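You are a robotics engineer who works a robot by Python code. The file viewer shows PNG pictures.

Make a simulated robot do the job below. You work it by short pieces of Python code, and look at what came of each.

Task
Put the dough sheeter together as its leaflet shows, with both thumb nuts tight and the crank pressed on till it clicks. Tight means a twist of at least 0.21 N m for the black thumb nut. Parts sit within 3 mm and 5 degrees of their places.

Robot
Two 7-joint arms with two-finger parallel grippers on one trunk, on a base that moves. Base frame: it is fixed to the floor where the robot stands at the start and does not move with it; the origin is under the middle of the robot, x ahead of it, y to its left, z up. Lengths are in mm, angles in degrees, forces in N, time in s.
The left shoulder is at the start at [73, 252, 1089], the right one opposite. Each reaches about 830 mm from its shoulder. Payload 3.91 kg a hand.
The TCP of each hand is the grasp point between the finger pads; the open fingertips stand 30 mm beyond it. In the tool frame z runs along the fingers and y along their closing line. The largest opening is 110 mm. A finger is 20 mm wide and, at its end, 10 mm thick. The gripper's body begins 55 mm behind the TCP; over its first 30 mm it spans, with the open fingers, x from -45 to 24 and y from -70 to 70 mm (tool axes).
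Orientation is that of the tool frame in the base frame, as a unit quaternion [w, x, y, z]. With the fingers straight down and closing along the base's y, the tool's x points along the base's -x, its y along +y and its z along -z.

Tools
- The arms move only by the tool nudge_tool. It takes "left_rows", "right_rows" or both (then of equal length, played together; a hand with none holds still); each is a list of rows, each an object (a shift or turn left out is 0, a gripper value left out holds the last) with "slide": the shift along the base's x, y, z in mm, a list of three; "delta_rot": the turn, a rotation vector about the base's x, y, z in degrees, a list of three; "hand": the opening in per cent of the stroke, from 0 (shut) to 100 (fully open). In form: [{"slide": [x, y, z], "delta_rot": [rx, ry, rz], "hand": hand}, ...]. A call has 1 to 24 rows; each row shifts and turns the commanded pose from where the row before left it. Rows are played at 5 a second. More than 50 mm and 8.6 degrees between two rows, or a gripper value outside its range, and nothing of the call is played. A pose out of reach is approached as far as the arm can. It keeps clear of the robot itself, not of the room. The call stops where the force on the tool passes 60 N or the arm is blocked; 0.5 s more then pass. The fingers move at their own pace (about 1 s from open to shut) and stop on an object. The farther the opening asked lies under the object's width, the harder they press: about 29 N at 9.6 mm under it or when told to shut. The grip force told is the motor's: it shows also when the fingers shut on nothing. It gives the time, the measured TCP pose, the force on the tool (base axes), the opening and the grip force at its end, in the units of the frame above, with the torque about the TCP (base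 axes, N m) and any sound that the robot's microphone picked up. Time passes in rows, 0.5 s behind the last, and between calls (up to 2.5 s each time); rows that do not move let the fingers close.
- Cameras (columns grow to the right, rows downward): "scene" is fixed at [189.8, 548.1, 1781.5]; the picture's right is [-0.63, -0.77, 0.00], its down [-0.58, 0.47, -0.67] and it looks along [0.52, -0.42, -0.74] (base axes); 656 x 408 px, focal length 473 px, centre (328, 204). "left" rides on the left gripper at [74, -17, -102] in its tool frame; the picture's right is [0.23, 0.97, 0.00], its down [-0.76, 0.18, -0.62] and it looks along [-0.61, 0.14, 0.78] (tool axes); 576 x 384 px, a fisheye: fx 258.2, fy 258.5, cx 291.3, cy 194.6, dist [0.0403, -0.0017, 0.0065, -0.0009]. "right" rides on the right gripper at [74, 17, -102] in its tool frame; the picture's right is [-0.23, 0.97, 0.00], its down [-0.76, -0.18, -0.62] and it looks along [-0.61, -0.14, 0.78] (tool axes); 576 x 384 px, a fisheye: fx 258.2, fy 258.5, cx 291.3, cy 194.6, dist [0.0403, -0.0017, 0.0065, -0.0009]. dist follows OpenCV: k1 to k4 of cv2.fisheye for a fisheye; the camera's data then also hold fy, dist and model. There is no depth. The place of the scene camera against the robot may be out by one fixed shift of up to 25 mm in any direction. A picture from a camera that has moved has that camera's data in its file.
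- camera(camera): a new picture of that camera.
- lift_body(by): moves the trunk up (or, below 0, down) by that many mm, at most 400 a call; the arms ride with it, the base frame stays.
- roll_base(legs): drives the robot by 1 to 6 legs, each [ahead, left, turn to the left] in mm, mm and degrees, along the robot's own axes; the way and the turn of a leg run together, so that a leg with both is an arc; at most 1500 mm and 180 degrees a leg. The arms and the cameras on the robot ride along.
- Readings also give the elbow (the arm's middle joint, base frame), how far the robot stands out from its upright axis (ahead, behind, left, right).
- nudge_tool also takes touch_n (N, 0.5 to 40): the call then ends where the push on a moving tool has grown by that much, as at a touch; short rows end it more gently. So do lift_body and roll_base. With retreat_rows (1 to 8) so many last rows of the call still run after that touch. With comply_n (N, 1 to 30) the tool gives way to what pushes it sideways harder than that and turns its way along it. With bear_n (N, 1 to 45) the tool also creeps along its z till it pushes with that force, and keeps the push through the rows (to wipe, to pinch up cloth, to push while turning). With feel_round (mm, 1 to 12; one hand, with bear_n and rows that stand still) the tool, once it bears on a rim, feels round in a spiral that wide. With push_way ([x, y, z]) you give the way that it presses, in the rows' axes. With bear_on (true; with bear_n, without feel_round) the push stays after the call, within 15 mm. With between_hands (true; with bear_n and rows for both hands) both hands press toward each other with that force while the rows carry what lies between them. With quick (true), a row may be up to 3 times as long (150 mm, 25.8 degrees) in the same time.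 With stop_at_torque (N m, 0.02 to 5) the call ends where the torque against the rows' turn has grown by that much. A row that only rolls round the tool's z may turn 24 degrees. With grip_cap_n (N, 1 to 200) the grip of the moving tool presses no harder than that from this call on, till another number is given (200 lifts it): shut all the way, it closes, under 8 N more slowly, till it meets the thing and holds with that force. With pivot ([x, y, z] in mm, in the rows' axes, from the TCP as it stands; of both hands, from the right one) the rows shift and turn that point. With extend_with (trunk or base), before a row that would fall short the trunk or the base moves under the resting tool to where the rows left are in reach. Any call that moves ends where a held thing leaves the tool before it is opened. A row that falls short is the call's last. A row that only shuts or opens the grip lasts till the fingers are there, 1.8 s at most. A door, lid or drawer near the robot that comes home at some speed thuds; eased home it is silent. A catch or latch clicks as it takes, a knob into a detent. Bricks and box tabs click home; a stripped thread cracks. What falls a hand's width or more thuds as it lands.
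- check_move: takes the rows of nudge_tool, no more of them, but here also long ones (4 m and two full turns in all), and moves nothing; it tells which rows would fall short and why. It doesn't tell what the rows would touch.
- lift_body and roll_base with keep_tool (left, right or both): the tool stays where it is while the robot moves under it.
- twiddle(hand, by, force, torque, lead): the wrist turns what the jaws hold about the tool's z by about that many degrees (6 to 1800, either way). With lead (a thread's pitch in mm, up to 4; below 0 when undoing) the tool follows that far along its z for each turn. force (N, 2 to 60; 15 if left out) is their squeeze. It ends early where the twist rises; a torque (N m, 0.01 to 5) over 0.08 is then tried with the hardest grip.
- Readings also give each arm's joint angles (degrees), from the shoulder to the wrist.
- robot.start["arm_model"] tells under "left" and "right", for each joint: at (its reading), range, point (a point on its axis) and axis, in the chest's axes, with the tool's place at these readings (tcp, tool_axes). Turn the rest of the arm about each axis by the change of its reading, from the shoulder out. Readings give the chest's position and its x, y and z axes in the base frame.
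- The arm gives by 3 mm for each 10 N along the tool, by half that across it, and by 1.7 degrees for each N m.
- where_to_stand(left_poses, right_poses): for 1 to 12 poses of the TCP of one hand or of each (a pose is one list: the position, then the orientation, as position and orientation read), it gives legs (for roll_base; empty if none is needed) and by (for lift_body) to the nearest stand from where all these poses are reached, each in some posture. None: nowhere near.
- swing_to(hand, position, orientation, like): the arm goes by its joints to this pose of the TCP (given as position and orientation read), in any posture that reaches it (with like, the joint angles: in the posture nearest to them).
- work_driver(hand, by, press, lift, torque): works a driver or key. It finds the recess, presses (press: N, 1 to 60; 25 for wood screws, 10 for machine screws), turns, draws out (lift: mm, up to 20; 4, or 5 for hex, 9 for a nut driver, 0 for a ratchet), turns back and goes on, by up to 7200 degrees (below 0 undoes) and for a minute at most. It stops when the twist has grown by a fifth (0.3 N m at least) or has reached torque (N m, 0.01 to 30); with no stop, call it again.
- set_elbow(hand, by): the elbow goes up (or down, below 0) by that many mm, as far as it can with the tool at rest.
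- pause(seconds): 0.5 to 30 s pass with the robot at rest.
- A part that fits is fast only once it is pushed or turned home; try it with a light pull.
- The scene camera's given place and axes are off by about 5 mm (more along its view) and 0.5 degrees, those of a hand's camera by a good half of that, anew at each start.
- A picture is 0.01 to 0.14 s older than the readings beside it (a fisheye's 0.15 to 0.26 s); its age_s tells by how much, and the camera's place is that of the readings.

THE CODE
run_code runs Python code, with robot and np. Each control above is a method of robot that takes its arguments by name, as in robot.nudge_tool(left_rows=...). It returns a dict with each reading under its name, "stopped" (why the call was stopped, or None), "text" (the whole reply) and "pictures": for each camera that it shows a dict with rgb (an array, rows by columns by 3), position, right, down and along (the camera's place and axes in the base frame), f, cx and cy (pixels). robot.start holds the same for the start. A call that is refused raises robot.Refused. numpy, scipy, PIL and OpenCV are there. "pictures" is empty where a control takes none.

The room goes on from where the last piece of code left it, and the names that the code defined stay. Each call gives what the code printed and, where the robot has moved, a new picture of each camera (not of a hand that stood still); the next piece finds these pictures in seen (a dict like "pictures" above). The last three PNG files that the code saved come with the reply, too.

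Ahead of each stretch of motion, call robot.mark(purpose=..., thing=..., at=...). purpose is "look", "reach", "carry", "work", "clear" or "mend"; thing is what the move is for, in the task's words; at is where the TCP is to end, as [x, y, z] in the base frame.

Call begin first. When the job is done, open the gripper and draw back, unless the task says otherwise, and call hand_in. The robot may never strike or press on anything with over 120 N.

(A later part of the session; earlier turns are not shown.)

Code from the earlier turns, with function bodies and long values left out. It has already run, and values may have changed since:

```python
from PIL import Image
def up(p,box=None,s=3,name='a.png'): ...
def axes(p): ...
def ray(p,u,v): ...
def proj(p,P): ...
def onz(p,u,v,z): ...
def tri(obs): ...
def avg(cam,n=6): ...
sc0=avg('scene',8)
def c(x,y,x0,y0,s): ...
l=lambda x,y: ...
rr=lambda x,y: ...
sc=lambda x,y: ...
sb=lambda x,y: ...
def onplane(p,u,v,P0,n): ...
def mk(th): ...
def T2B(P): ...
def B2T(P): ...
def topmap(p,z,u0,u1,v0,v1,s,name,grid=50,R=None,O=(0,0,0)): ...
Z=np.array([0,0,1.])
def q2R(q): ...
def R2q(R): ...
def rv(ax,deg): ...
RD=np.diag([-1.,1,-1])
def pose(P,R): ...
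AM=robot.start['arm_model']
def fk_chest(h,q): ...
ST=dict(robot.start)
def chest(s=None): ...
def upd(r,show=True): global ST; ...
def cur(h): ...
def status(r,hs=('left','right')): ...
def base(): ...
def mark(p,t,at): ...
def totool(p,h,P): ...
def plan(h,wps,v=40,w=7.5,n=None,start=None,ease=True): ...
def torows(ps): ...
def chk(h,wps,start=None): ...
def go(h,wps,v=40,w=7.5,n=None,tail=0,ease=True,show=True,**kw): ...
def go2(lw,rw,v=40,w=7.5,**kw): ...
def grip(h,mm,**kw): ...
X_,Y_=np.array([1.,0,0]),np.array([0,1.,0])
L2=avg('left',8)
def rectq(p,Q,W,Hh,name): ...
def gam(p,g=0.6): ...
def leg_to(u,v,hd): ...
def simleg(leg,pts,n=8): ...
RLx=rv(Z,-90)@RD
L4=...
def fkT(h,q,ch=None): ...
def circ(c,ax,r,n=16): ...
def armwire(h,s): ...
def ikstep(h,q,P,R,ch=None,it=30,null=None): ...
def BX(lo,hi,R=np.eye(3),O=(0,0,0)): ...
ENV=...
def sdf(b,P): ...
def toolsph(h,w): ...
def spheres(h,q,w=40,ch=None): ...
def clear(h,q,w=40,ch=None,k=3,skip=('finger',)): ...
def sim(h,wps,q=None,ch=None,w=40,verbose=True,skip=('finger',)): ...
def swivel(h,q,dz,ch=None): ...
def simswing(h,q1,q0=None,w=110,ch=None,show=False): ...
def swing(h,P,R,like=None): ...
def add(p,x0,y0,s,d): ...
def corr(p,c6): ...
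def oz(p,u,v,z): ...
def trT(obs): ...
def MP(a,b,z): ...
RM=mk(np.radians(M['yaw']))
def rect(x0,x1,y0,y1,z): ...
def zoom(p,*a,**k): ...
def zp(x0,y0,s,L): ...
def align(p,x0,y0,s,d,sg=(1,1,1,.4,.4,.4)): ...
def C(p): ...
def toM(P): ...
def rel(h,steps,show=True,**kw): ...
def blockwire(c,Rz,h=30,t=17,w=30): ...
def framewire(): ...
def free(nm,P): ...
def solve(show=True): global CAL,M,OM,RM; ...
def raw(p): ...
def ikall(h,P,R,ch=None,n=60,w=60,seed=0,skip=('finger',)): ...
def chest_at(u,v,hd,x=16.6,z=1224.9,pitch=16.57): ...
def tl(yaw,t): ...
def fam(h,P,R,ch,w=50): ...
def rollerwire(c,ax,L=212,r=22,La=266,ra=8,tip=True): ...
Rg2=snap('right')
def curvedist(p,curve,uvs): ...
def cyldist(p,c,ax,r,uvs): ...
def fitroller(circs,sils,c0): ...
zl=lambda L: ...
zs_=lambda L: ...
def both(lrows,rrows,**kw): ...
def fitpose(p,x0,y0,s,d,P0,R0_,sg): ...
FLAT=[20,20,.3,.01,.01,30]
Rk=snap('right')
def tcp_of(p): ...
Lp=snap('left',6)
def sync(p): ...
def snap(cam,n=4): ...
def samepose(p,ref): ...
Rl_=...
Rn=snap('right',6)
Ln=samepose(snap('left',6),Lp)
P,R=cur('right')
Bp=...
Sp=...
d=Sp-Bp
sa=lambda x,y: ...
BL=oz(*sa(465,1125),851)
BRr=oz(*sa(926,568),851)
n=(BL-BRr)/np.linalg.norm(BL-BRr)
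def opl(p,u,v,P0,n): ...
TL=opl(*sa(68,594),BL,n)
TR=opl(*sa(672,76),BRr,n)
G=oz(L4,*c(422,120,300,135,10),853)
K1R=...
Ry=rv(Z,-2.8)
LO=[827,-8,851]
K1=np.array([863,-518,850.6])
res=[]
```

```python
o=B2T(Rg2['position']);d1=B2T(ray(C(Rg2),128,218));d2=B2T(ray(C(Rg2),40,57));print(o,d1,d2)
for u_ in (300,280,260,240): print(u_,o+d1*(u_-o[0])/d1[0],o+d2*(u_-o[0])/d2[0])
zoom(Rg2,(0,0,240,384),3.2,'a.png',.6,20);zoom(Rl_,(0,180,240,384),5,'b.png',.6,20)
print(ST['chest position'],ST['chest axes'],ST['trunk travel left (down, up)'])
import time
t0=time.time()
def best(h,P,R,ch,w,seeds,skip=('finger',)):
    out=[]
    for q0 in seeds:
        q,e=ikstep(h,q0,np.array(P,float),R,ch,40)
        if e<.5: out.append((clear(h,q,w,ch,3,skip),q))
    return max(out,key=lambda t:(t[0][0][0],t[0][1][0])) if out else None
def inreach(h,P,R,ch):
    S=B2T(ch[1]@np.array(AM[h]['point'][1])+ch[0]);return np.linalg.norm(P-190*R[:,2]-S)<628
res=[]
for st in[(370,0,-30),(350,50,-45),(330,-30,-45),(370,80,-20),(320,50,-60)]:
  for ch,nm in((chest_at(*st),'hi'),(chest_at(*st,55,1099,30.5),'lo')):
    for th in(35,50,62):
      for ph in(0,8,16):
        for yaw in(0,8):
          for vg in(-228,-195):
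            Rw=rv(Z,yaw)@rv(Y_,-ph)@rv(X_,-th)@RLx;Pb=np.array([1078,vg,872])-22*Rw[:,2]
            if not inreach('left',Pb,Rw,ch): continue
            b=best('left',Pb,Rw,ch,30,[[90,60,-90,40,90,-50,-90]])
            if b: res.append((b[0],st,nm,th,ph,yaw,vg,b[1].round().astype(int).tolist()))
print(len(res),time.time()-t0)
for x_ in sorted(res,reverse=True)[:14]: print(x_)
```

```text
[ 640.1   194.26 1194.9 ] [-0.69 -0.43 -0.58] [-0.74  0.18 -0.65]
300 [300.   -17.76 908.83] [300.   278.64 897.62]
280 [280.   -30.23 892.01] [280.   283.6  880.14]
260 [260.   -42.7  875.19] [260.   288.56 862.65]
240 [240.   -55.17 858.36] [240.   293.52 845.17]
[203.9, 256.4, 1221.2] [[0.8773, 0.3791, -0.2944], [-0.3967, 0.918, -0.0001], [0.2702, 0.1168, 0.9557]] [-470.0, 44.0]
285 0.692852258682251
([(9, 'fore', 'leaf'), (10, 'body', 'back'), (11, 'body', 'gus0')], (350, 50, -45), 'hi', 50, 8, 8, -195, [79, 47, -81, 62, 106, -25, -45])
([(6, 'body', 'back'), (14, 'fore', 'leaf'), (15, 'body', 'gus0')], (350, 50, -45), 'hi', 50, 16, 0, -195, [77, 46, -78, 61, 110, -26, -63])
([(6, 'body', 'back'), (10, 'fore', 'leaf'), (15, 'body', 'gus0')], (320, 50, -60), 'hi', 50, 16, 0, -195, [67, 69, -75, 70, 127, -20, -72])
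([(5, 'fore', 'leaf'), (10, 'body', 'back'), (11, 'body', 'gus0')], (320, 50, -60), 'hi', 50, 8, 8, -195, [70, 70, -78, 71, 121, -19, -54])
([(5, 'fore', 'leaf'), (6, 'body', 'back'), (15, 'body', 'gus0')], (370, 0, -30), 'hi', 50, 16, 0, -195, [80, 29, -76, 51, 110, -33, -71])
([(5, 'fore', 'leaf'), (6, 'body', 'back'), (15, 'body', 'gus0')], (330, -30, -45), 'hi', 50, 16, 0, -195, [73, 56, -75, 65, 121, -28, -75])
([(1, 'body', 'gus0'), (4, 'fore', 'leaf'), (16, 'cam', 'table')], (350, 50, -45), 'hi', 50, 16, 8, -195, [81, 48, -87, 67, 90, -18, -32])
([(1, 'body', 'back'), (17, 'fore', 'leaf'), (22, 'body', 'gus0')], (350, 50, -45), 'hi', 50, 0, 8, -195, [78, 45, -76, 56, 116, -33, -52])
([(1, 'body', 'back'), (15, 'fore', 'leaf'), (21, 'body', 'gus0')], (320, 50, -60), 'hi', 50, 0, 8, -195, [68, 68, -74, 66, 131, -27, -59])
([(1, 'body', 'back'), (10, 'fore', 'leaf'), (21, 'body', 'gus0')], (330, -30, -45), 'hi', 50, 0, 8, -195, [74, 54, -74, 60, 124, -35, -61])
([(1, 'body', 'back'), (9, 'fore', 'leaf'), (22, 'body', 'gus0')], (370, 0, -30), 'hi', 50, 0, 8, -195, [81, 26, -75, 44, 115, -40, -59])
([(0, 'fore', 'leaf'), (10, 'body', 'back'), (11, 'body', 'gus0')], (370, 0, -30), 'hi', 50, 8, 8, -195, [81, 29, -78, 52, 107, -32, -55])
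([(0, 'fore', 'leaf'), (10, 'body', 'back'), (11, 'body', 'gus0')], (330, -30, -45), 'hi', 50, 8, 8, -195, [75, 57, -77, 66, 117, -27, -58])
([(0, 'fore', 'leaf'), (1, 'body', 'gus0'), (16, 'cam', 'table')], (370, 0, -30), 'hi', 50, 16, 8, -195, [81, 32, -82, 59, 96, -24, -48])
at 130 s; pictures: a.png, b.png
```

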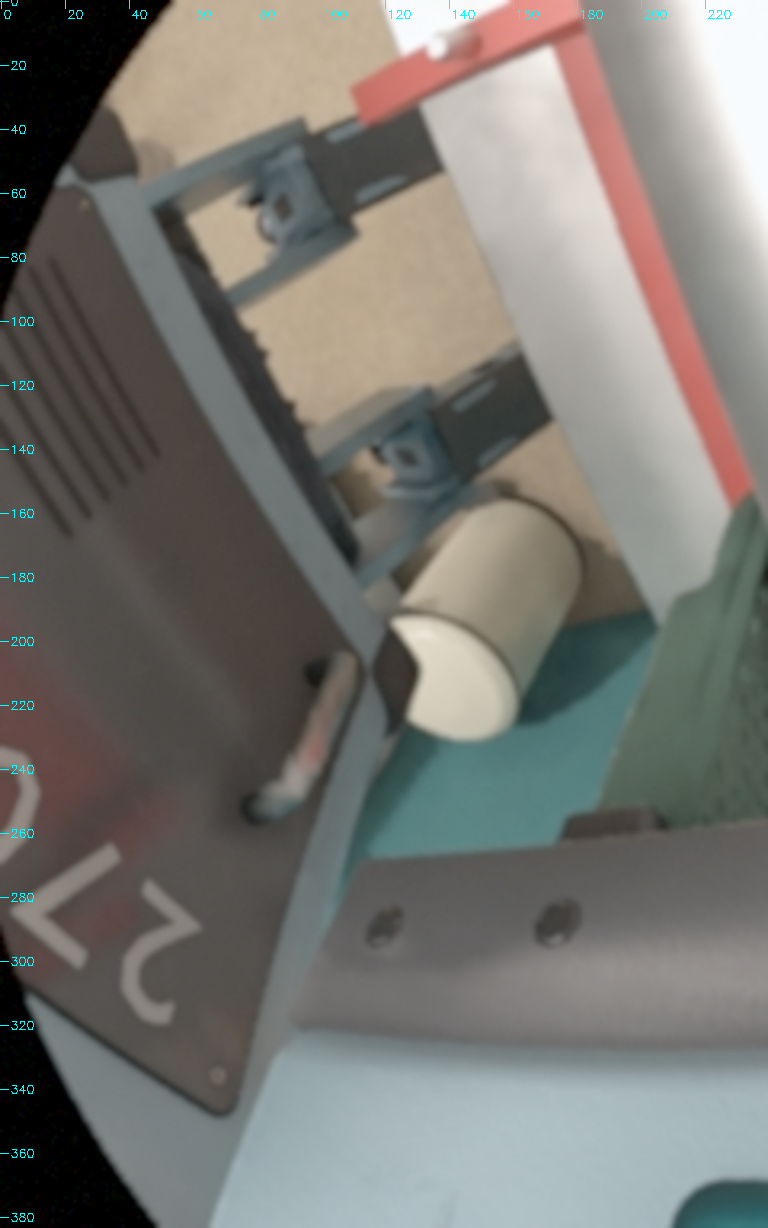

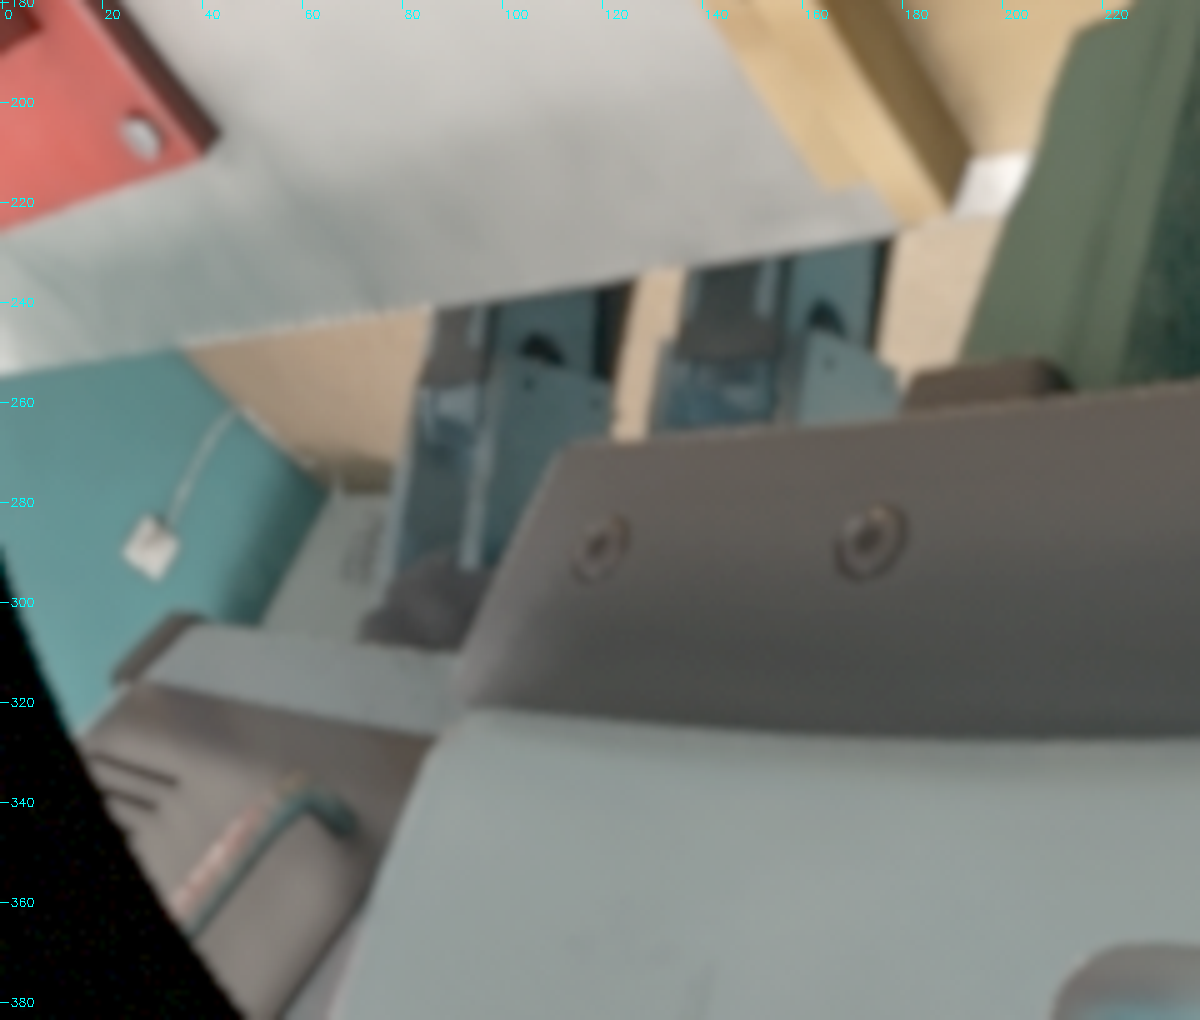

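```python
N1=oz(L4,*c(205,745,300,135,10),856);print('nut1',N1)
N1=np.array([N1[0],N1[1],862.]);N2=np.array([925,-507,862.])
t0=time.time()
for N,sts in((N1,[(350,0,0),(350,0,20),(340,-40,20),(330,50,35),(330,0,35),(350,60,20)]),(N2,[(330,153,0),(350,60,20),(330,0,35)])):
 for st in sts:
  res=[];ch=chest_at(*st)
  for az in(0,-12,-25):
    for ph in(10,25,40,50,60):
      for roll in(0,45,90,135,180,225,270,315):
        Rw=rv(Z,az)@rv(Y_,-ph)@rv(Z,roll)@RD;Pb=N-24*Rw[:,2]
        if abs(Rw[2,1])>.2 or not inreach('right',Pb,Rw,ch): continue
        b=best('right',Pb,Rw,ch,45,[[85,58,-80,44,-101,46,(-roll+165+180)%360-180],[100,58,-130,44,-60,46,(-roll+165+180)%360-180]])
        if b: res.append((b[0],az,ph,roll,b[1].round().astype(int).tolist()))
  print(st,len(res))
  for x_ in sorted(res,reverse=True)[:3]: print('   ',x_)
print(time.time()-t0)
```

```text
nut1 [1082.91 -476.54  856.  ]
(350, 0, 0) 12
    ([(-3, 'wrist', 'leaf'), (23, 'fore', 'side'), (27, 'box', 'table')], 0, 50, 180, [94, 40, -117, 42, -64, 10, -5])
    ([(-3, 'wrist', 'leaf'), (14, 'cam', 'table'), (23, 'body', 'side')], 0, 50, 0, [66, 33, -31, 42, -127, 35, 168])
    ([(-3, 'wrist', 'leaf'), (11, 'box', 'table'), (17, 'fore', 'side')], 0, 60, 180, [75, 43, -76, 46, -114, 9, 14])
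(350, 0, 20) 19
    ([(6, 'fore', 'leaf'), (12, 'cam', 'back'), (23, 'body', 'side')], 0, 25, 180, [106, 65, -130, 51, -61, 35, -2])
    ([(2, 'fore', 'leaf'), (23, 'body', 'side'), (43, 'box', 'back')], 0, 25, 0, [113, 61, -147, 51, -46, 30, 172])
    ([(2, 'fore', 'leaf'), (16, 'cam', 'back'), (28, 'body', 'side')], -12, 25, 180, [79, 68, -80, 54, -99, 48, 23])
(340, -40, 20) 18
    ([(9, 'fore', 'leaf'), (12, 'cam', 'back'), (14, 'fore', 'side')], 0, 25, 180, [109, 62, -133, 55, -66, 33, 7])
    ([(5, 'fore', 'leaf'), (16, 'cam', 'back'), (28, 'body', 'side')], -12, 25, 180, [113, 59, -140, 57, -73, 33, 28])
    ([(1, 'wrist', 'leaf'), (5, 'elbow', 'side'), (43, 'box', 'table')], 0, 40, 180, [116, 66, -147, 68, -99, 11, 43])
(330, 50, 35) 21
    ([(1, 'wrist', 'leaf'), (23, 'body', 'side'), (43, 'box', 'table')], 0, 40, 180, [67, 92, -99, 57, -26, 14, -39])
    ([(1, 'wrist', 'leaf'), (23, 'body', 'side'), (41, 'cam', 'table')], 0, 40, 0, [-5, 61, 34, 57, -109, 44, 166])
    ([(-2, 'fore', 'leaf'), (16, 'cam', 'back'), (28, 'body', 'side')], -12, 25, 180, [66, 87, -85, 48, -67, 37, 3])
(330, 0, 35) 19
    ([(5, 'fore', 'leaf'), (12, 'cam', 'back'), (23, 'body', 'side')], 0, 25, 180, [66, 88, -84, 57, -69, 36, -3])
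    ([(3, 'fore', 'leaf'), (16, 'cam', 'back'), (28, 'body', 'side')], -12, 25, 180, [68, 88, -85, 60, -83, 37, 21])
    ([(1, 'wrist', 'leaf'), (22, 'fore', 'side'), (41, 'cam', 'table')], 0, 40, 0, [9, 95, -44, 69, -51, 6, 172])
(350, 60, 20) 19
    ([(1, 'wrist', 'leaf'), (23, 'body', 'side'), (43, 'box', 'table')], 0, 40, 180, [66, 74, -74, 52, -78, 26, -9])
    ([(1, 'wrist', 'leaf'), (23, 'body', 'side'), (41, 'cam', 'table')], 0, 40, 0, [47, 70, -41, 52, -93, 33, 172])
    ([(-2, 'fore', 'leaf'), (16, 'cam', 'back'), (28, 'body', 'side')], -12, 25, 180, [101, 63, -128, 39, -56, 37, 0])
(330, 153, 0) 20
    ([(-1, 'body', 'leaf'), (5, 'body', 'side'), (55, 'box', 'crank')], -25, 25, 180, [83, 54, -78, 37, -97, 50, 9])
    ([(-1, 'body', 'leaf'), (5, 'body', 'side'), (54, 'cam', 'crank')], -25, 25, 0, [65, 36, 9, 37, -161, 69, 172])
    ([(-4, 'body', 'leaf'), (-3, 'box', 'crank'), (7, 'body', 'side')], -12, 60, 180, [56, 66, -61, 60, -120, 5, 24])
(350, 60, 20) 42
    ([(6, 'fore', 'side'), (15, 'wrist', 'leaf'), (49, 'cam', 'gus1')], -25, 10, 270, [130, 89, -142, 72, -85, 54, -61])
    ([(0, 'fore', 'side'), (6, 'cam', 'leaf'), (44, 'cam', 'gus1')], -12, 10, 270, [73, 89, -84, 71, -83, 54, -77])
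    ([(-1, 'body', 'side'), (0, 'body', 'leaf'), (53, 'box', 'crank')], -12, 25, 180, [69, 97, -88, 84, -94, 32, 27])
(330, 0, 35) 47
    ([(-1, 'body', 'side'), (0, 'body', 'leaf'), (21, 'elbow', 'rollers')], -12, 25, 0, [3, 30, 67, 95, -149, 90, 172])
    ([(-1, 'body', 'leaf'), (5, 'body', 'side'), (54, 'cam', 'crank')], -25, 25, 0, [-2, 117, -61, 97, -11, -5, 172])
    ([(-1, 'body', 'leaf'), (3, 'elbow', 'side'), (55, 'box', 'crank')], -25, 25, 180, [68, 111, -100, 97, -112, 28, 67])
2.2144384384155273
at 130 s; pictures: none, as the robot has not moved
```

```python
P,R=cur('right')
Rv=rv(Y_,-22)@rv(Z,-40)@RD;Pv=np.array([790,-480,1060.]);print(Pv+Rv@[74,17,-102])
q=sim('right',[(P+[0,-5,45],R),([650,-120,1120],rv(Z,20)@R),(Pv-[42,0,0],Rv)],w=42,skip=())
ch=chest_at(314,153,0)
Rw=rv(Z,15)@rv(Y_,-10)@rv(X_,-12)@RLx;Pb=K1+[0,0,21]-20*Rw[:,2]
q=sim('right',[(Pv,Rv),(Pb-60*Rw[:,2],Rw),(Pb,Rw)],q,ch,w=42,skip=())
```

```text
[ 709.36 -419.41 1137.43]
r [629.0, 1.0, 1111.0] q [114, 42, -81, 125, -78, 98, 84] err 0.0 el [573.0, -298.0, 1251.0] path (13, 'finger', 'mroll') end [(22, 'finger', 'studR'), (36, 'finger', 'cheekR')]
r [650.0, -120.0, 1120.0] q [112, 61, -78, 123, -78, 103, 43] err 0.2 el [493.0, -375.0, 1238.0] path (14, 'finger', 'studR') end [(93, 'finger', 'studR'), (99, 'finger', 'cheekR')]
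r [748.0, -480.0, 1060.0] q [103, 84, -82, 79, -89, 72, -145] err 0.0 el [374.0, -425.0, 1215.0] path (20, 'body', 'side') end [(20, 'body', 'side'), (118, 'finger', 'leaf')]
r [790.0, -480.0, 1060.0] q [103, 84, -83, 80, -89, 71, -145] err 0.1 el [415.0, -427.0, 1219.0] path (20, 'body', 'side') end [(20, 'body', 'side'), (83, 'finger', 'leaf')]
r [846.0, -505.0, 949.0] q [95, 65, -89, 54, -96, 66, -113] err 0.0 el [513.0, -389.0, 1186.0] path (16, 'box', 'side') end [(16, 'box', 'side'), (23, 'body', 'leaf')]
r [859.0, -515.0, 891.0] q [88, 57, -88, 39, -91, 59, -121] err 0.2 el [547.0, -362.0, 1156.0] path (5, 'finger', 'table') end [(5, 'finger', 'table'), (6, 'box', 'side')]
at 130 s; pictures: none, as the robot has not moved
```

```python
Rv=rv(Y_,-25)@rv(Z,-30)@RD;Pv=np.array([800,-478,1015.])
mark('reach','black block',Pb)
r=go('right',[(P+[0,-5,48],R),([640,-70,1125],rv(Z,10)@R,42)],v=30)
Ls=samepose(snap('left',4),Lp);zoom(Ls,(485,195,565,275),9,'c.png',.6,10,blockwire(MP(0,-117,1020.5),RM,26,18))
r=upd(robot.roll_base(legs=[leg_to(314,153,0)]));print(base())
wp=[([720,-280,1080],rv(Y_,-10)@RLx),(Pv,Rv)]
q=sim('right',wp,w=42,skip=())
r=go('right',wp,v=40,w=8.3)
Rs1=snap('right',8)
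zoom(Rs1,(150,0,400,250),5,'a.png',.6,10,blockwire(K1,K1R,26,18)+[np.array([BRr,TR])])
```

```text
t 131.2 stopped: None | right joints allow a turn about the tool's z of: [110.0, -230.0]
  r P [ 640.3  -71.1 1125.8] z [-0.01 -0.   -1.  ] y [ 0.19 -0.98 -0.  ] F [-0.4  0.7 -0.1] T [0.   0.01 0.01] w 41.7 g 0.0 el [ 527. -348. 1248.] q [113, 53, -77, 125, -76, 102, 63]
t 132.5 stopped: None | 
  l P [ 732.4  349.1 1129.6] z [ 0. -0. -1.] y [ 0. -1.  0.] F [ 0.7 -0.3  0.2] T [0.   0.03 0.04] w 32.0 g 0.0 el [ 580.  618. 1338.] q [137, 44, -108, 114, 111, -85, -114]
  r P [ 682.4  -69.4 1125.7] z [-0.01 -0.   -1.  ] y [ 0.19 -0.98 -0.  ] F [0.3 0.3 0.1] T [-0.   -0.03 -0.01] w 41.7 g 0.1 el [ 571. -350. 1246.] q [113, 53, -77, 125, -76, 102, 63]
(array([314.91, 155.63]), -0.29999999999999716)
r [720.0, -280.0, 1080.0] q [104, 83, -77, 118, -92, 90, -56] err 0.2 el [420.0, -427.0, 1219.0] path (60, 'finger', 'studR') end [(68, 'elbow', 'side'), (152, 'finger', 'leaf')]
r [800.0, -478.0, 1015.0] q [96, 84, -83, 80, -89, 61, -154] err 0.0 el [416.0, -428.0, 1208.0] path (20, 'body', 'side') end [(20, 'body', 'side'), (54, 'finger', 'leaf')]
t 136.7 stopped: None | right joints allow a turn about the tool's z of: [320.0, -10.0]
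  r P [ 798.9 -479.3 1014.1] z [ 0.42  0.   -0.91] y [0.45 0.87 0.21] F [-0.4 -0.2  0.4] T [ 0.02 -0.02  0.  ] w 41.7 g 0.0 el [ 416. -427. 1204.] q [90, 83, -75, 79, -89, 63, -155]
at 137 s; pictures: scene, right, left, c.png, a.png
```

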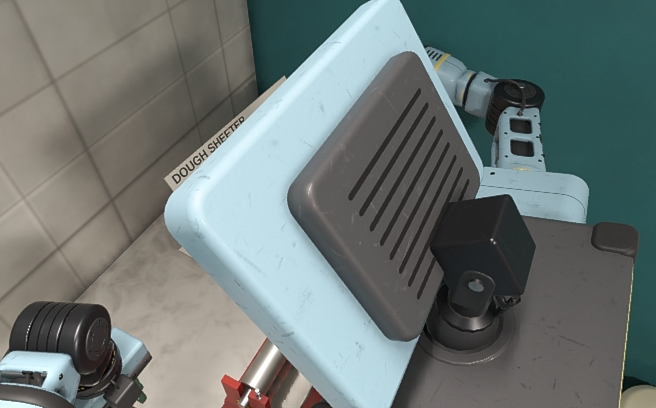

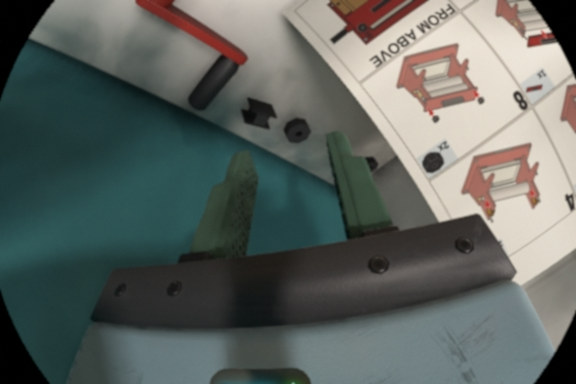

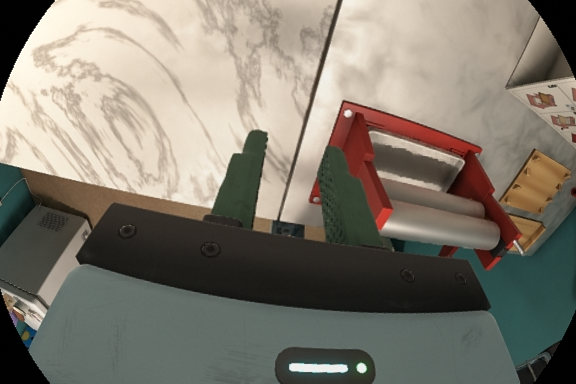

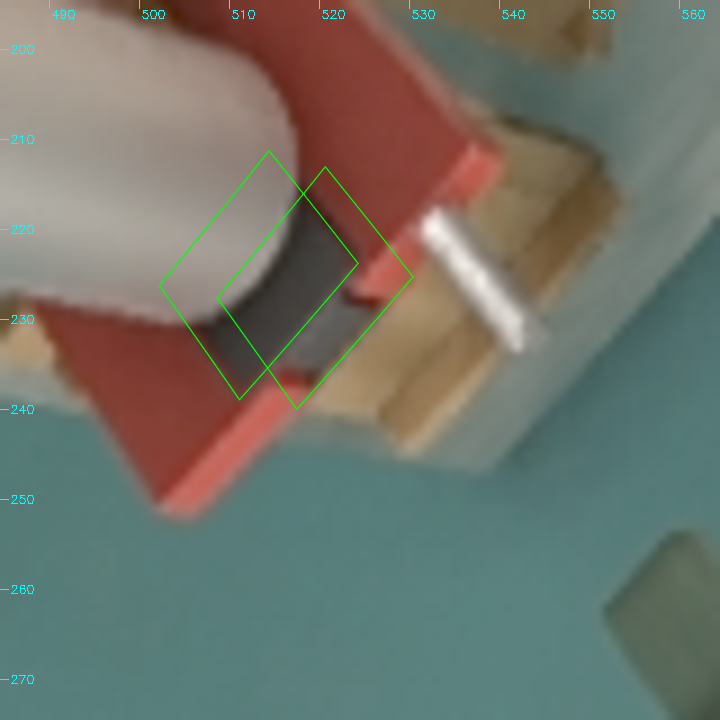

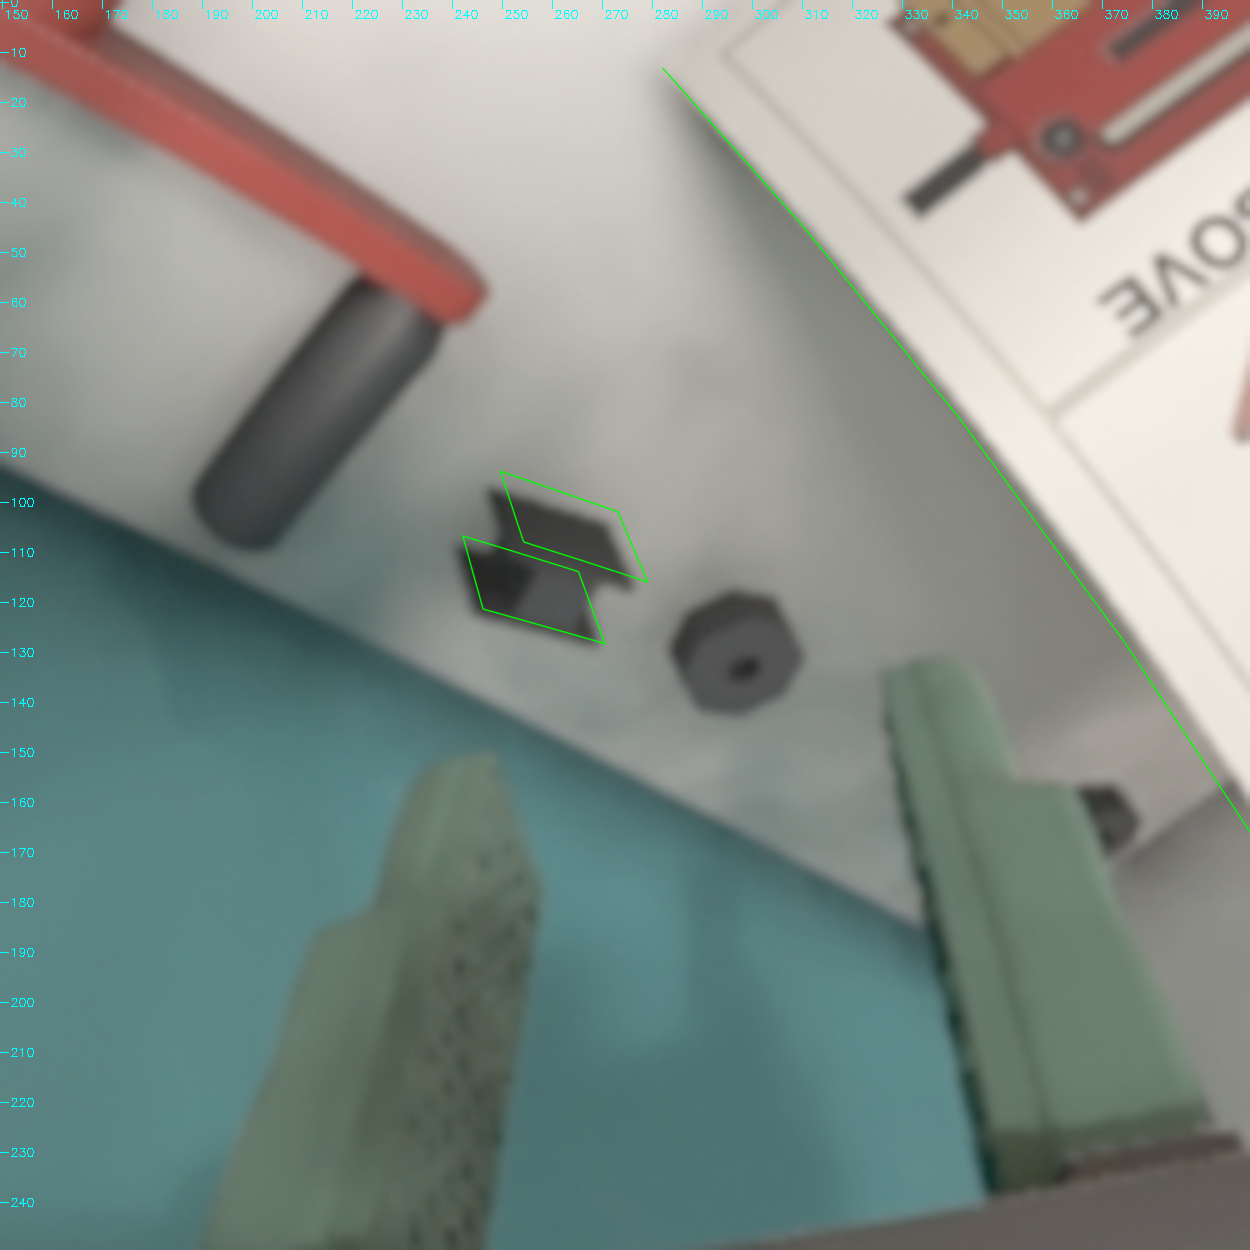

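```python
K1,K1R=fitpose(Rs1,150,0,5,{(-15,9,0):(486,485),(15,9,0):(606,521),(15,9,25):(637,591),(-15,-9,25):(476,616),(15,-9,25):(600,648),(-15,-9,0):(455,544)},K1,rv(Z,15),FLAT)
print([oz(Rs1,*uv,850.6) for uv in zp(150,0,5,[(0,468),(400,655),(900,918),(1130,868),(1220,790)])])
for hh in (12,14,16): print(hh,oz(Rs1,*zp(150,0,5,[(744,668)])[0],850.6+hh))
def nutwire(c_,yaw=0,af=28,h=14,R=None):
    R=np.eye(3) if R is None else R
    t=np.radians(yaw+22.5+45*np.arange(9));rr=af/2/np.cos(np.pi/8);o=np.c_[rr*np.cos(t),rr*np.sin(t),0*t]
    return [c_+o@R.T,c_+(o+[0,0,h])@R.T,circ(c_+R[:,2]*h,R[:,2],3.5)]
N2=np.r_[oz(Rs1,*zp(150,0,5,[(744,668)])[0],864.6)[:2],850.6];N1=np.array([1085,-482,850.6])
a=zoom(Rs1,(275,110,320,150),15,None,.4,10);b=zoom(Rs1,(275,110,320,150),15,None,.4,10,nutwire(N2))
c_=zoom(Rs1,(345,140,390,180),15,None,.4,10,nutwire(N1));d=zoom(L4,(300,190,345,230),15,None,.5,10,nutwire(N1))
Image.fromarray(np.vstack([np.hstack([a,b]),np.hstack([c_,d])])).save('a.png')
topmap(gam(C(Rs1),.5),864.6,880,960,-550,-470,10,'b.png',10)
Image.fromarray(rectq(C(Rs1),[TL,TR,BRr,BL],3000,2200,None)[200:1600,2200:3000]).save('c.png')
```

```text
fit [ 863.5 -521.1  850.6] rot [-0.   0.   1.9] rms 0.5
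[array([ 759.51, -568.84,  850.6 ]), array([ 861.47, -564.94,  850.6 ]), array([1082.77, -561.15,  850.6 ]), array([1149.16, -491.3 ,  850.6 ]), array([1139.02, -445.89,  850.6 ])]
12 [ 926.97 -514.36  862.6 ]
14 [ 925.   -513.57  864.6 ]
16 [ 923.02 -512.79  866.6 ]
at 137 s; pictures: a.png, b.png, c.png
```

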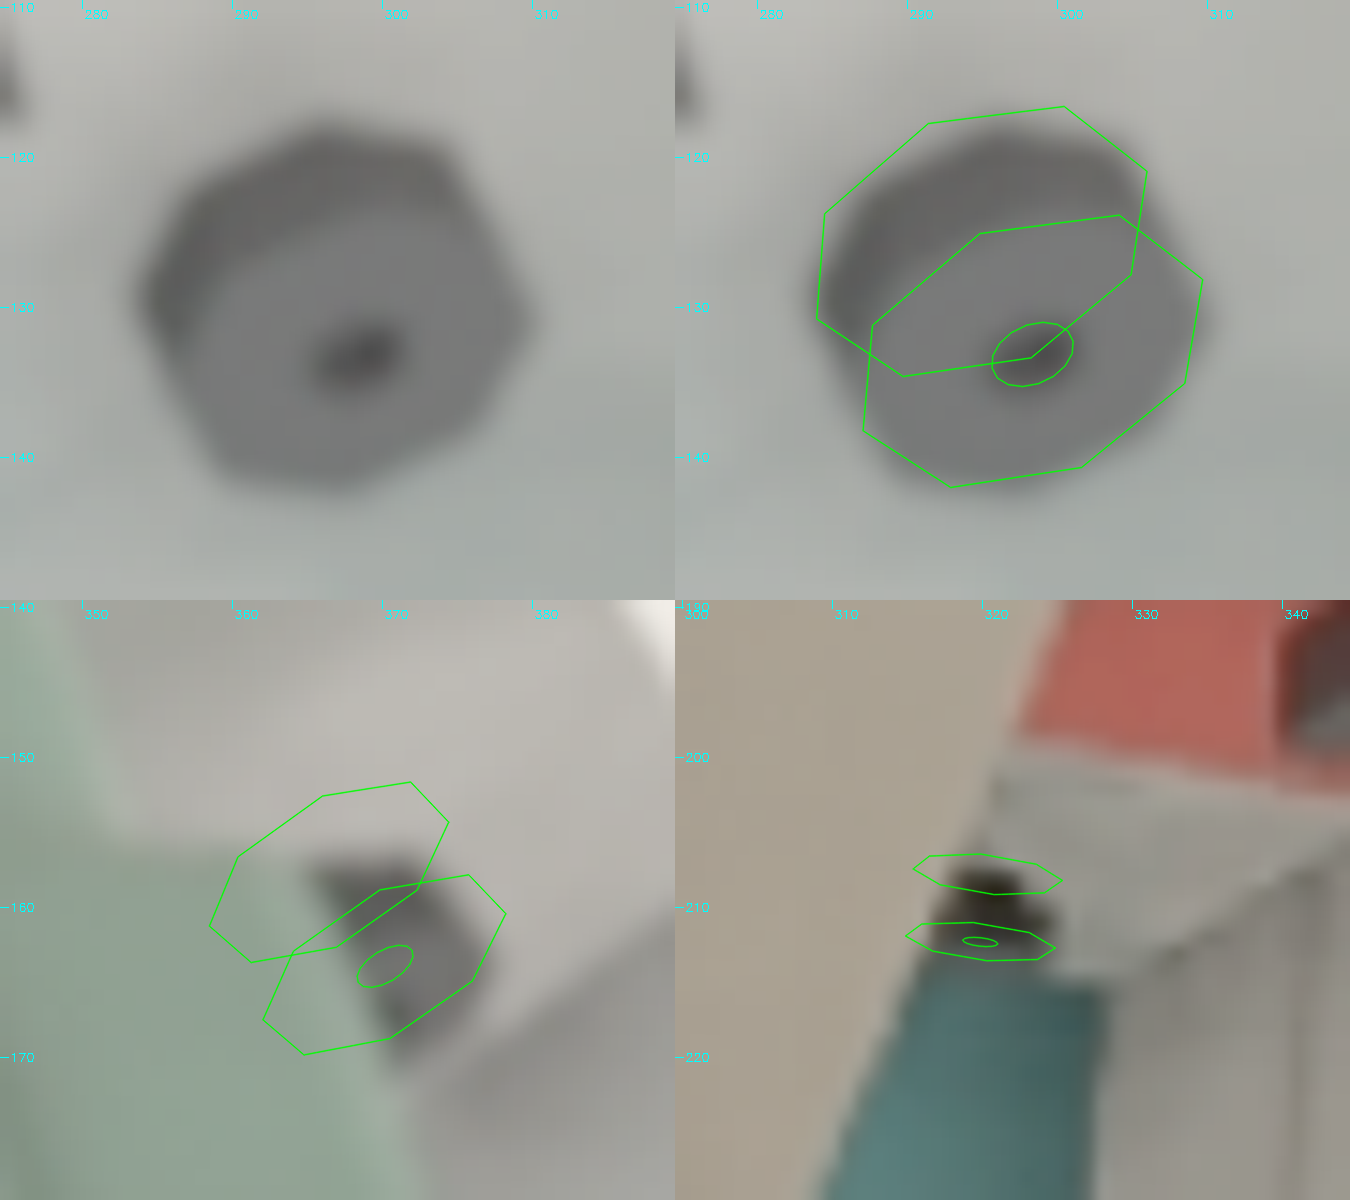

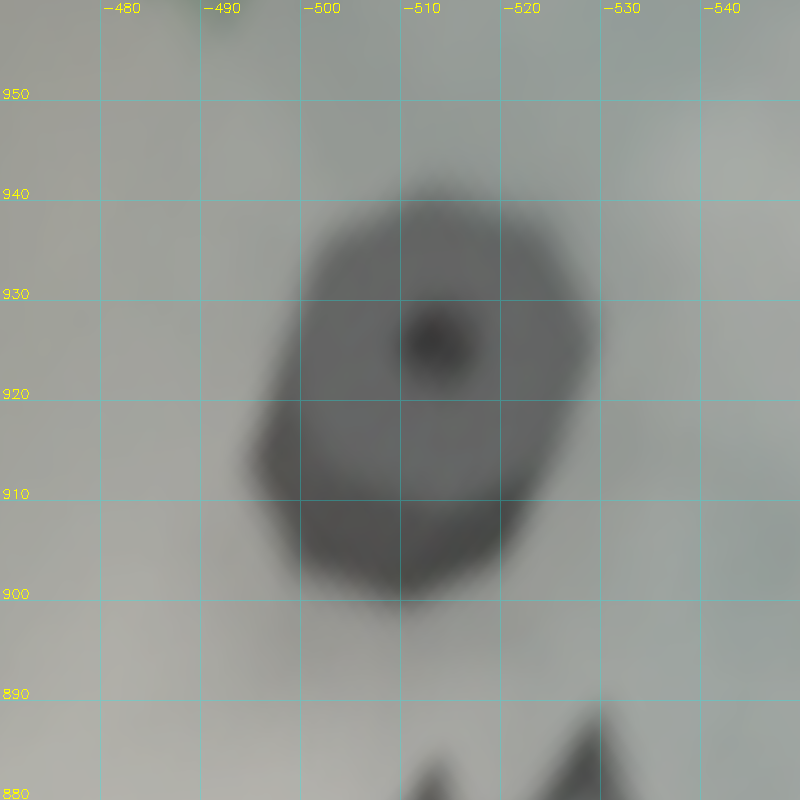

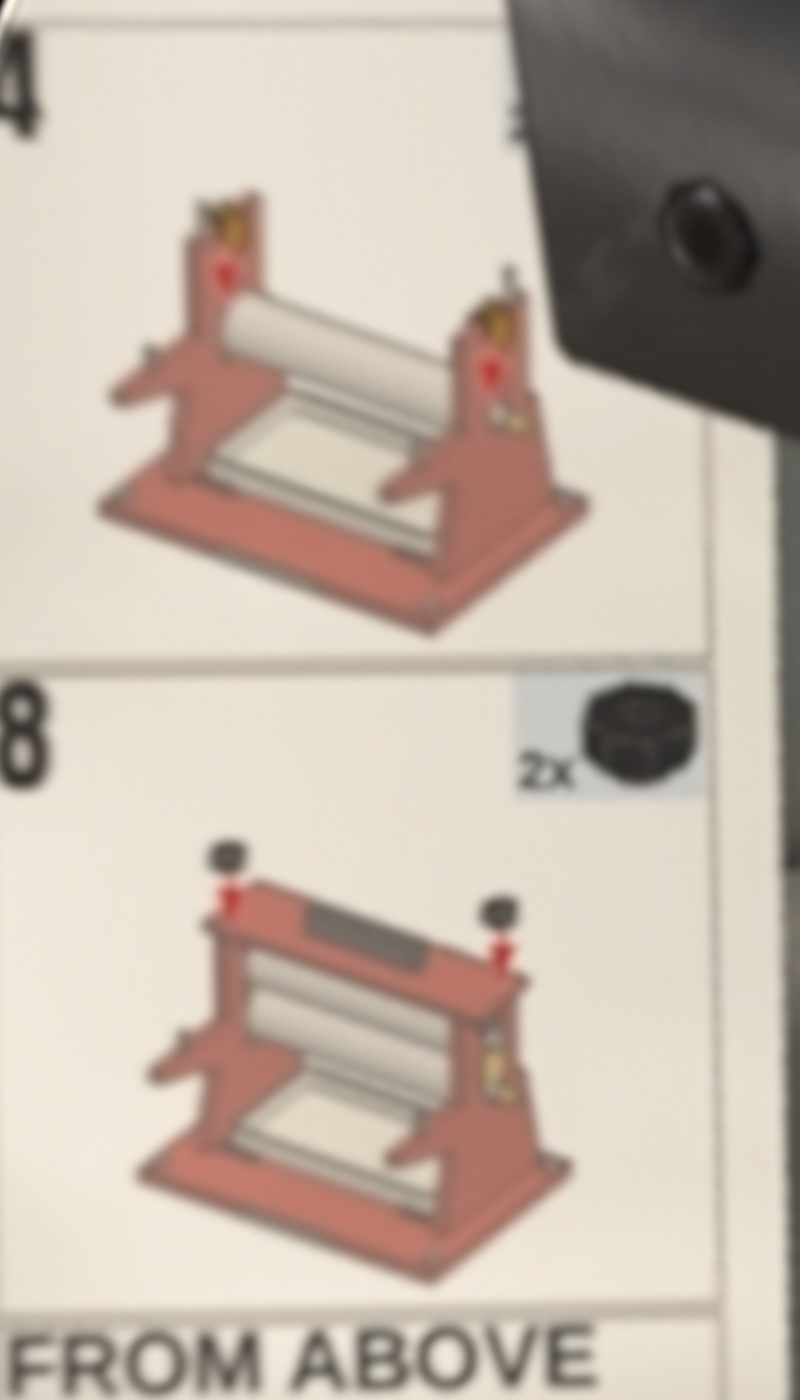

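```python
N2=np.array([927,-514,850.6]);N1=np.array([1092,-492,850.6])
ENV['side']=BX([-1000,-700,0],[1300,-564,2500])
for th in(12,15,18,21):
    Rw=rv(Z,17)@rv(Y_,-10)@rv(X_,-th)@RLx;Pb=K1+[0,0,21]-20*Rw[:,2]
    q,e=ikstep('right',[88,54,-87,40,-107,61,-120],Pb,Rw,it=60);print(th,clear('right',q,42,None,4,()))
Rw=rv(Z,17)@rv(Y_,-10)@rv(X_,-16)@RLx;Pb=K1+[0,0,21]-20*Rw[:,2]
wp=[(Pb+[-40,18,85],Rw),(Pb+[-16,6,40],Rw)]
q=sim('right',wp+[(Pb,Rw)],w=42,skip=())
r=go('right',wp,v=20,w=7,touch_n=8)
Rt1=snap('right',6)
zoom(Rt1,(230,60,430,180),7,'a.png',.5,10,blockwire(K1,K1R,25,18)+nutwire(N2,22.5,27.7,12))
zoom(Rt1,(0,0,576,290),2.6,'b.png',.7,20,[np.array([BRr,TR]),np.array([[600,-564,850.6],[1134,-564,850.6],[1134,-300,850.6]])])
```

```text
12 [(5, 'box', 'side'), (5, 'finger', 'table'), (13, 'finger', 'crank'), (24, 'cam', 'leaf')]
15 [(5, 'finger', 'table'), (9, 'box', 'side'), (13, 'finger', 'crank'), (20, 'body', 'leaf')]
18 [(4, 'finger', 'table'), (12, 'finger', 'crank'), (13, 'box', 'side'), (14, 'body', 'leaf')]
21 [(4, 'finger', 'table'), (9, 'body', 'leaf'), (12, 'finger', 'crank'), (18, 'box', 'side')]
r [819.0, -499.0, 976.0] q [90, 74, -78, 71, -105, 70, -106] err 0.2 el [469.0, -411.0, 1186.0] path (21, 'body', 'side') end [(28, 'box', 'side'), (47, 'body', 'leaf')]
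r [843.0, -511.0, 931.0] q [87, 66, -79, 58, -104, 64, -111] err 0.0 el [503.0, -393.0, 1166.0] path (16, 'box', 'side') end [(16, 'box', 'side'), (22, 'body', 'leaf')]
r [859.0, -517.0, 891.0] q [85, 60, -79, 46, -102, 60, -117] err 0.0 el [533.0, -372.0, 1146.0] path (4, 'finger', 'table') end [(4, 'finger', 'table'), (10, 'box', 'side')]
t 141.3 stopped: None | right joints allow a turn about the tool's z of: [280.0, -60.0]
  r P [ 841.7 -510.4  929.9] z [ 0.24 -0.22 -0.94] y [0.94 0.29 0.18] F [0.6 0.1 0.6] T [-0.02 -0.02  0.03] w 41.7 g 0.0 el [ 498. -394. 1164.] q [86, 67, -77, 59, -105, 64, -111]
at 141 s; pictures: scene, right, a.png, b.png
```

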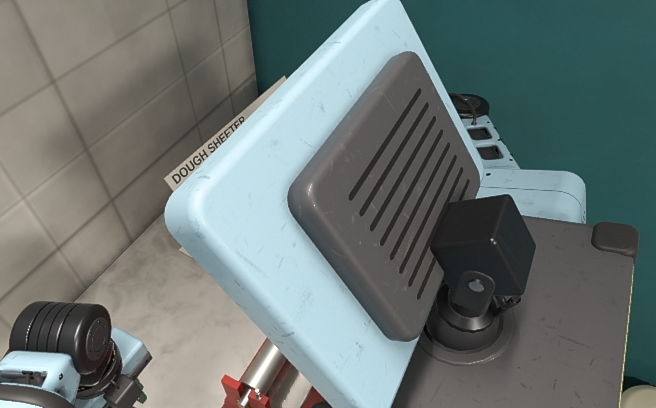

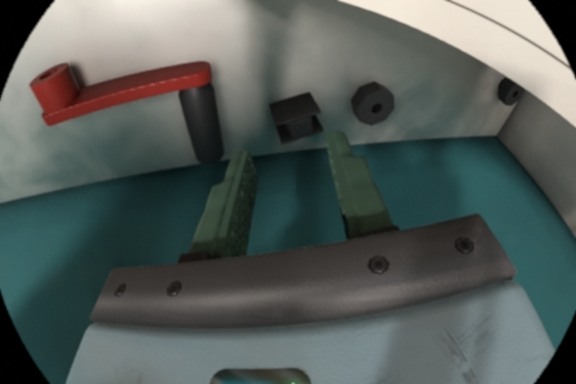

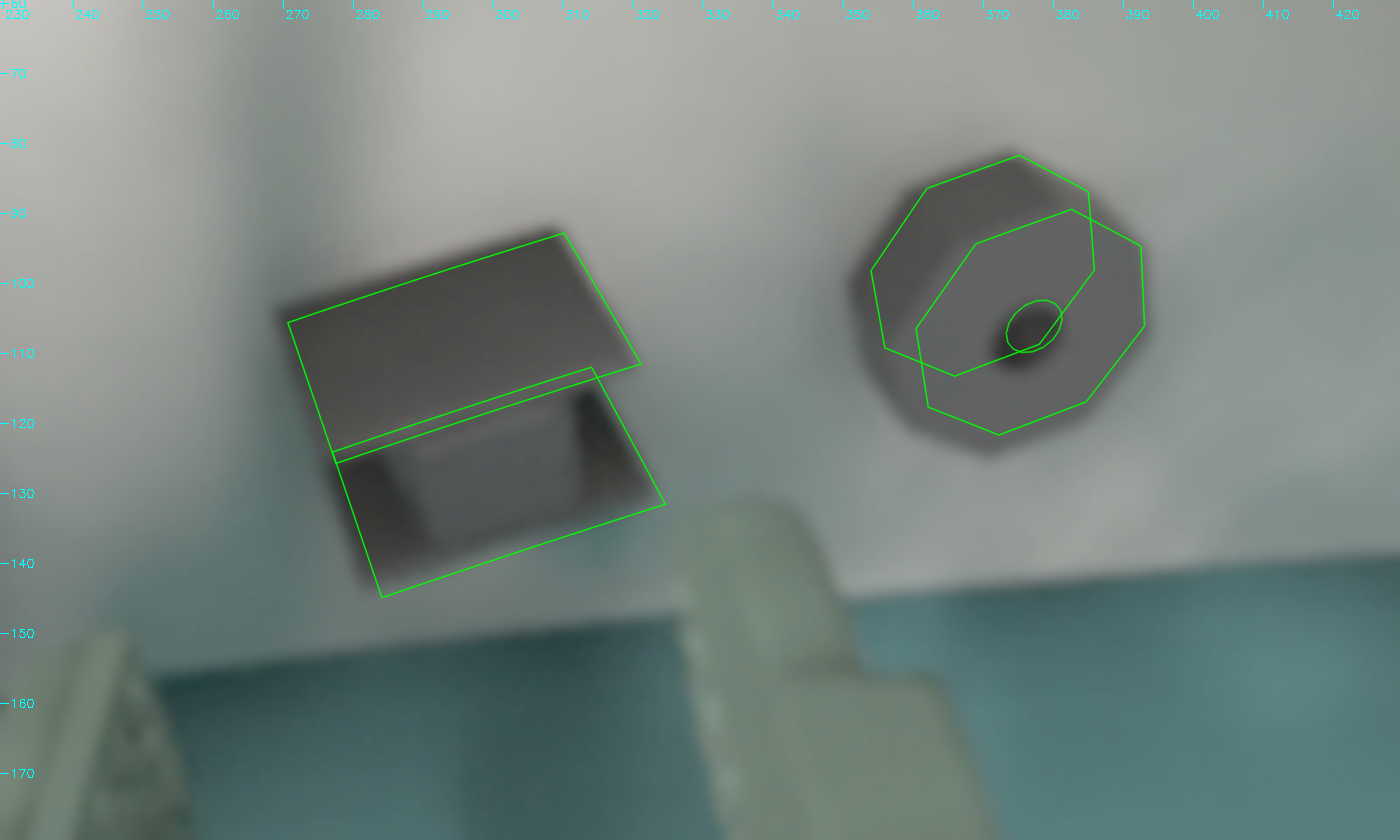

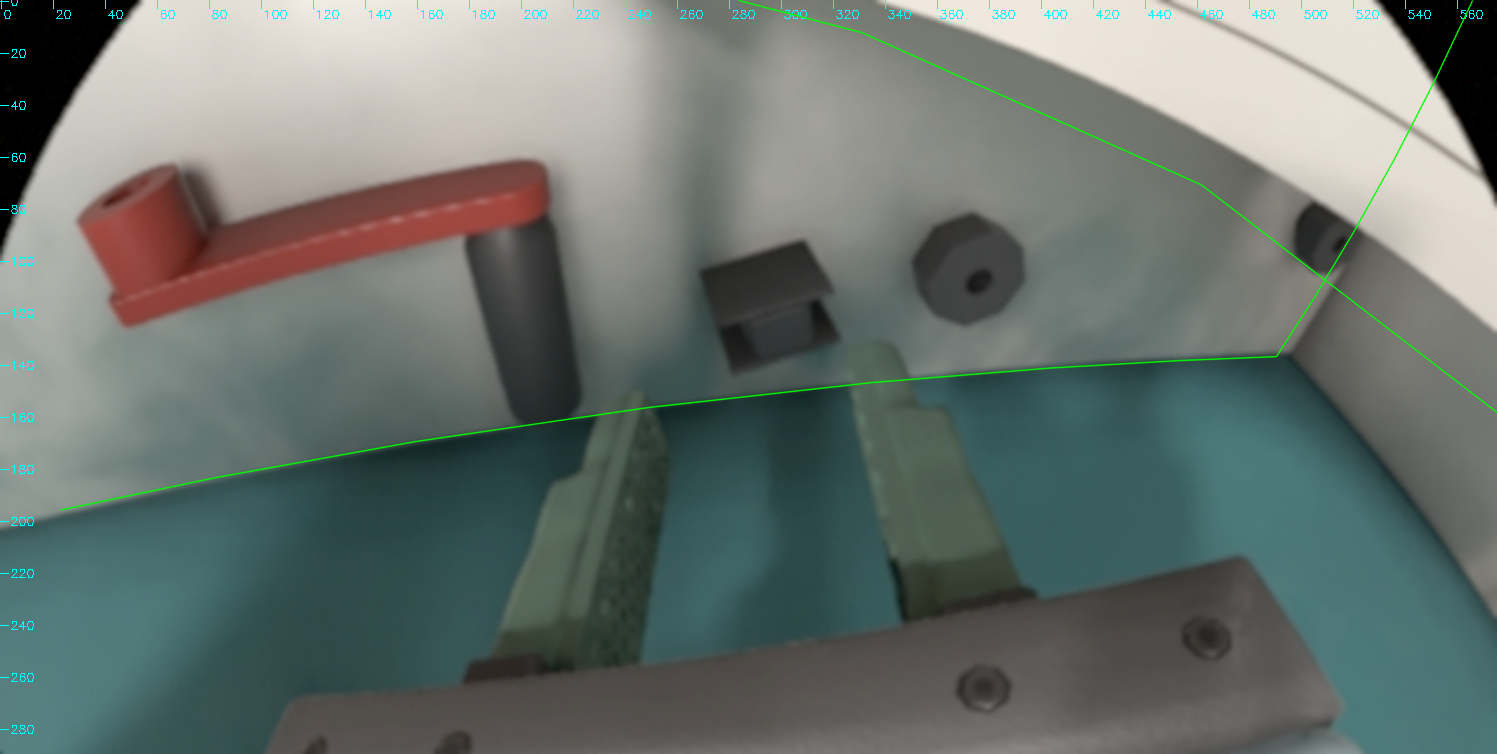

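```python
K1=K1+[-1,.5,0];Pb=K1+[0,0,21]-20*Rw[:,2]
r=go('right',[(Pb+[-5,3,17],Rw),(Pb,Rw)],v=5,ease=False,touch_n=6)
if not r['stopped']:
  r=grip('right',0)
  P,R=cur('right');inh=(K1-Pb)@Rw
  Rs2=rv(Z,-17)@Rw;Bs=np.array([680,-280,856.]);Ps=Bs-Rs2@inh
  if 26<ST['right_gripper_width']<35:
    mark('carry','black block',Ps)
    r=go('right',[(P+[-10,6,35],R),(P+[-50,20,70],R),(Ps+[15,-40,45],Rs2),(Ps+[0,0,11],Rs2)],v=26)
Ru=snap('right',6);P,R=cur('right')
zoom(Ru,(200,60,400,200),6,'b.png',.5,10,blockwire(P+R@inh,np.eye(3),25,18))
```

```text
t 143.6 stopped: None | right joints allow a turn about the tool's z of: [290.0, -50.0]
  r P [ 859.6 -514.8  889.2] z [ 0.23 -0.22 -0.95] y [0.94 0.28 0.17] F [1.  0.2 0.5] T [-0.02  0.01  0.02] w 41.7 g 0.0 el [ 535. -368. 1141.] q [83, 59, -76, 45, -104, 60, -116]
t 144.4 stopped: None | right joints allow a turn about the tool's z of: [290.0, -50.0]
  r P [ 859.4 -514.9  889.6] z [ 0.23 -0.22 -0.95] y [0.94 0.28 0.17] F [ 0.3 -0.5  2.6] T [-0.07  0.04 -0.04] w 30.7 g 29.2 el [ 535. -368. 1141.] q [83, 59, -76, 45, -104, 60, -116]
t 147.8 stopped: None | right joints allow a turn about the tool's z of: [210.0, -130.0]
  r P [ 676.7 -274.2  906. ] z [ 0.17 -0.28 -0.95] y [ 0.98 -0.    0.18] F [-0.8  0.1 -0.4] T [ 0.01 -0.03 -0.04] w 30.6 g 29.5 el [ 426. -421. 1178.] q [80, 80, -86, 126, -126, 80, -36]
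at 148 s; pictures: scene, right, b.png
```

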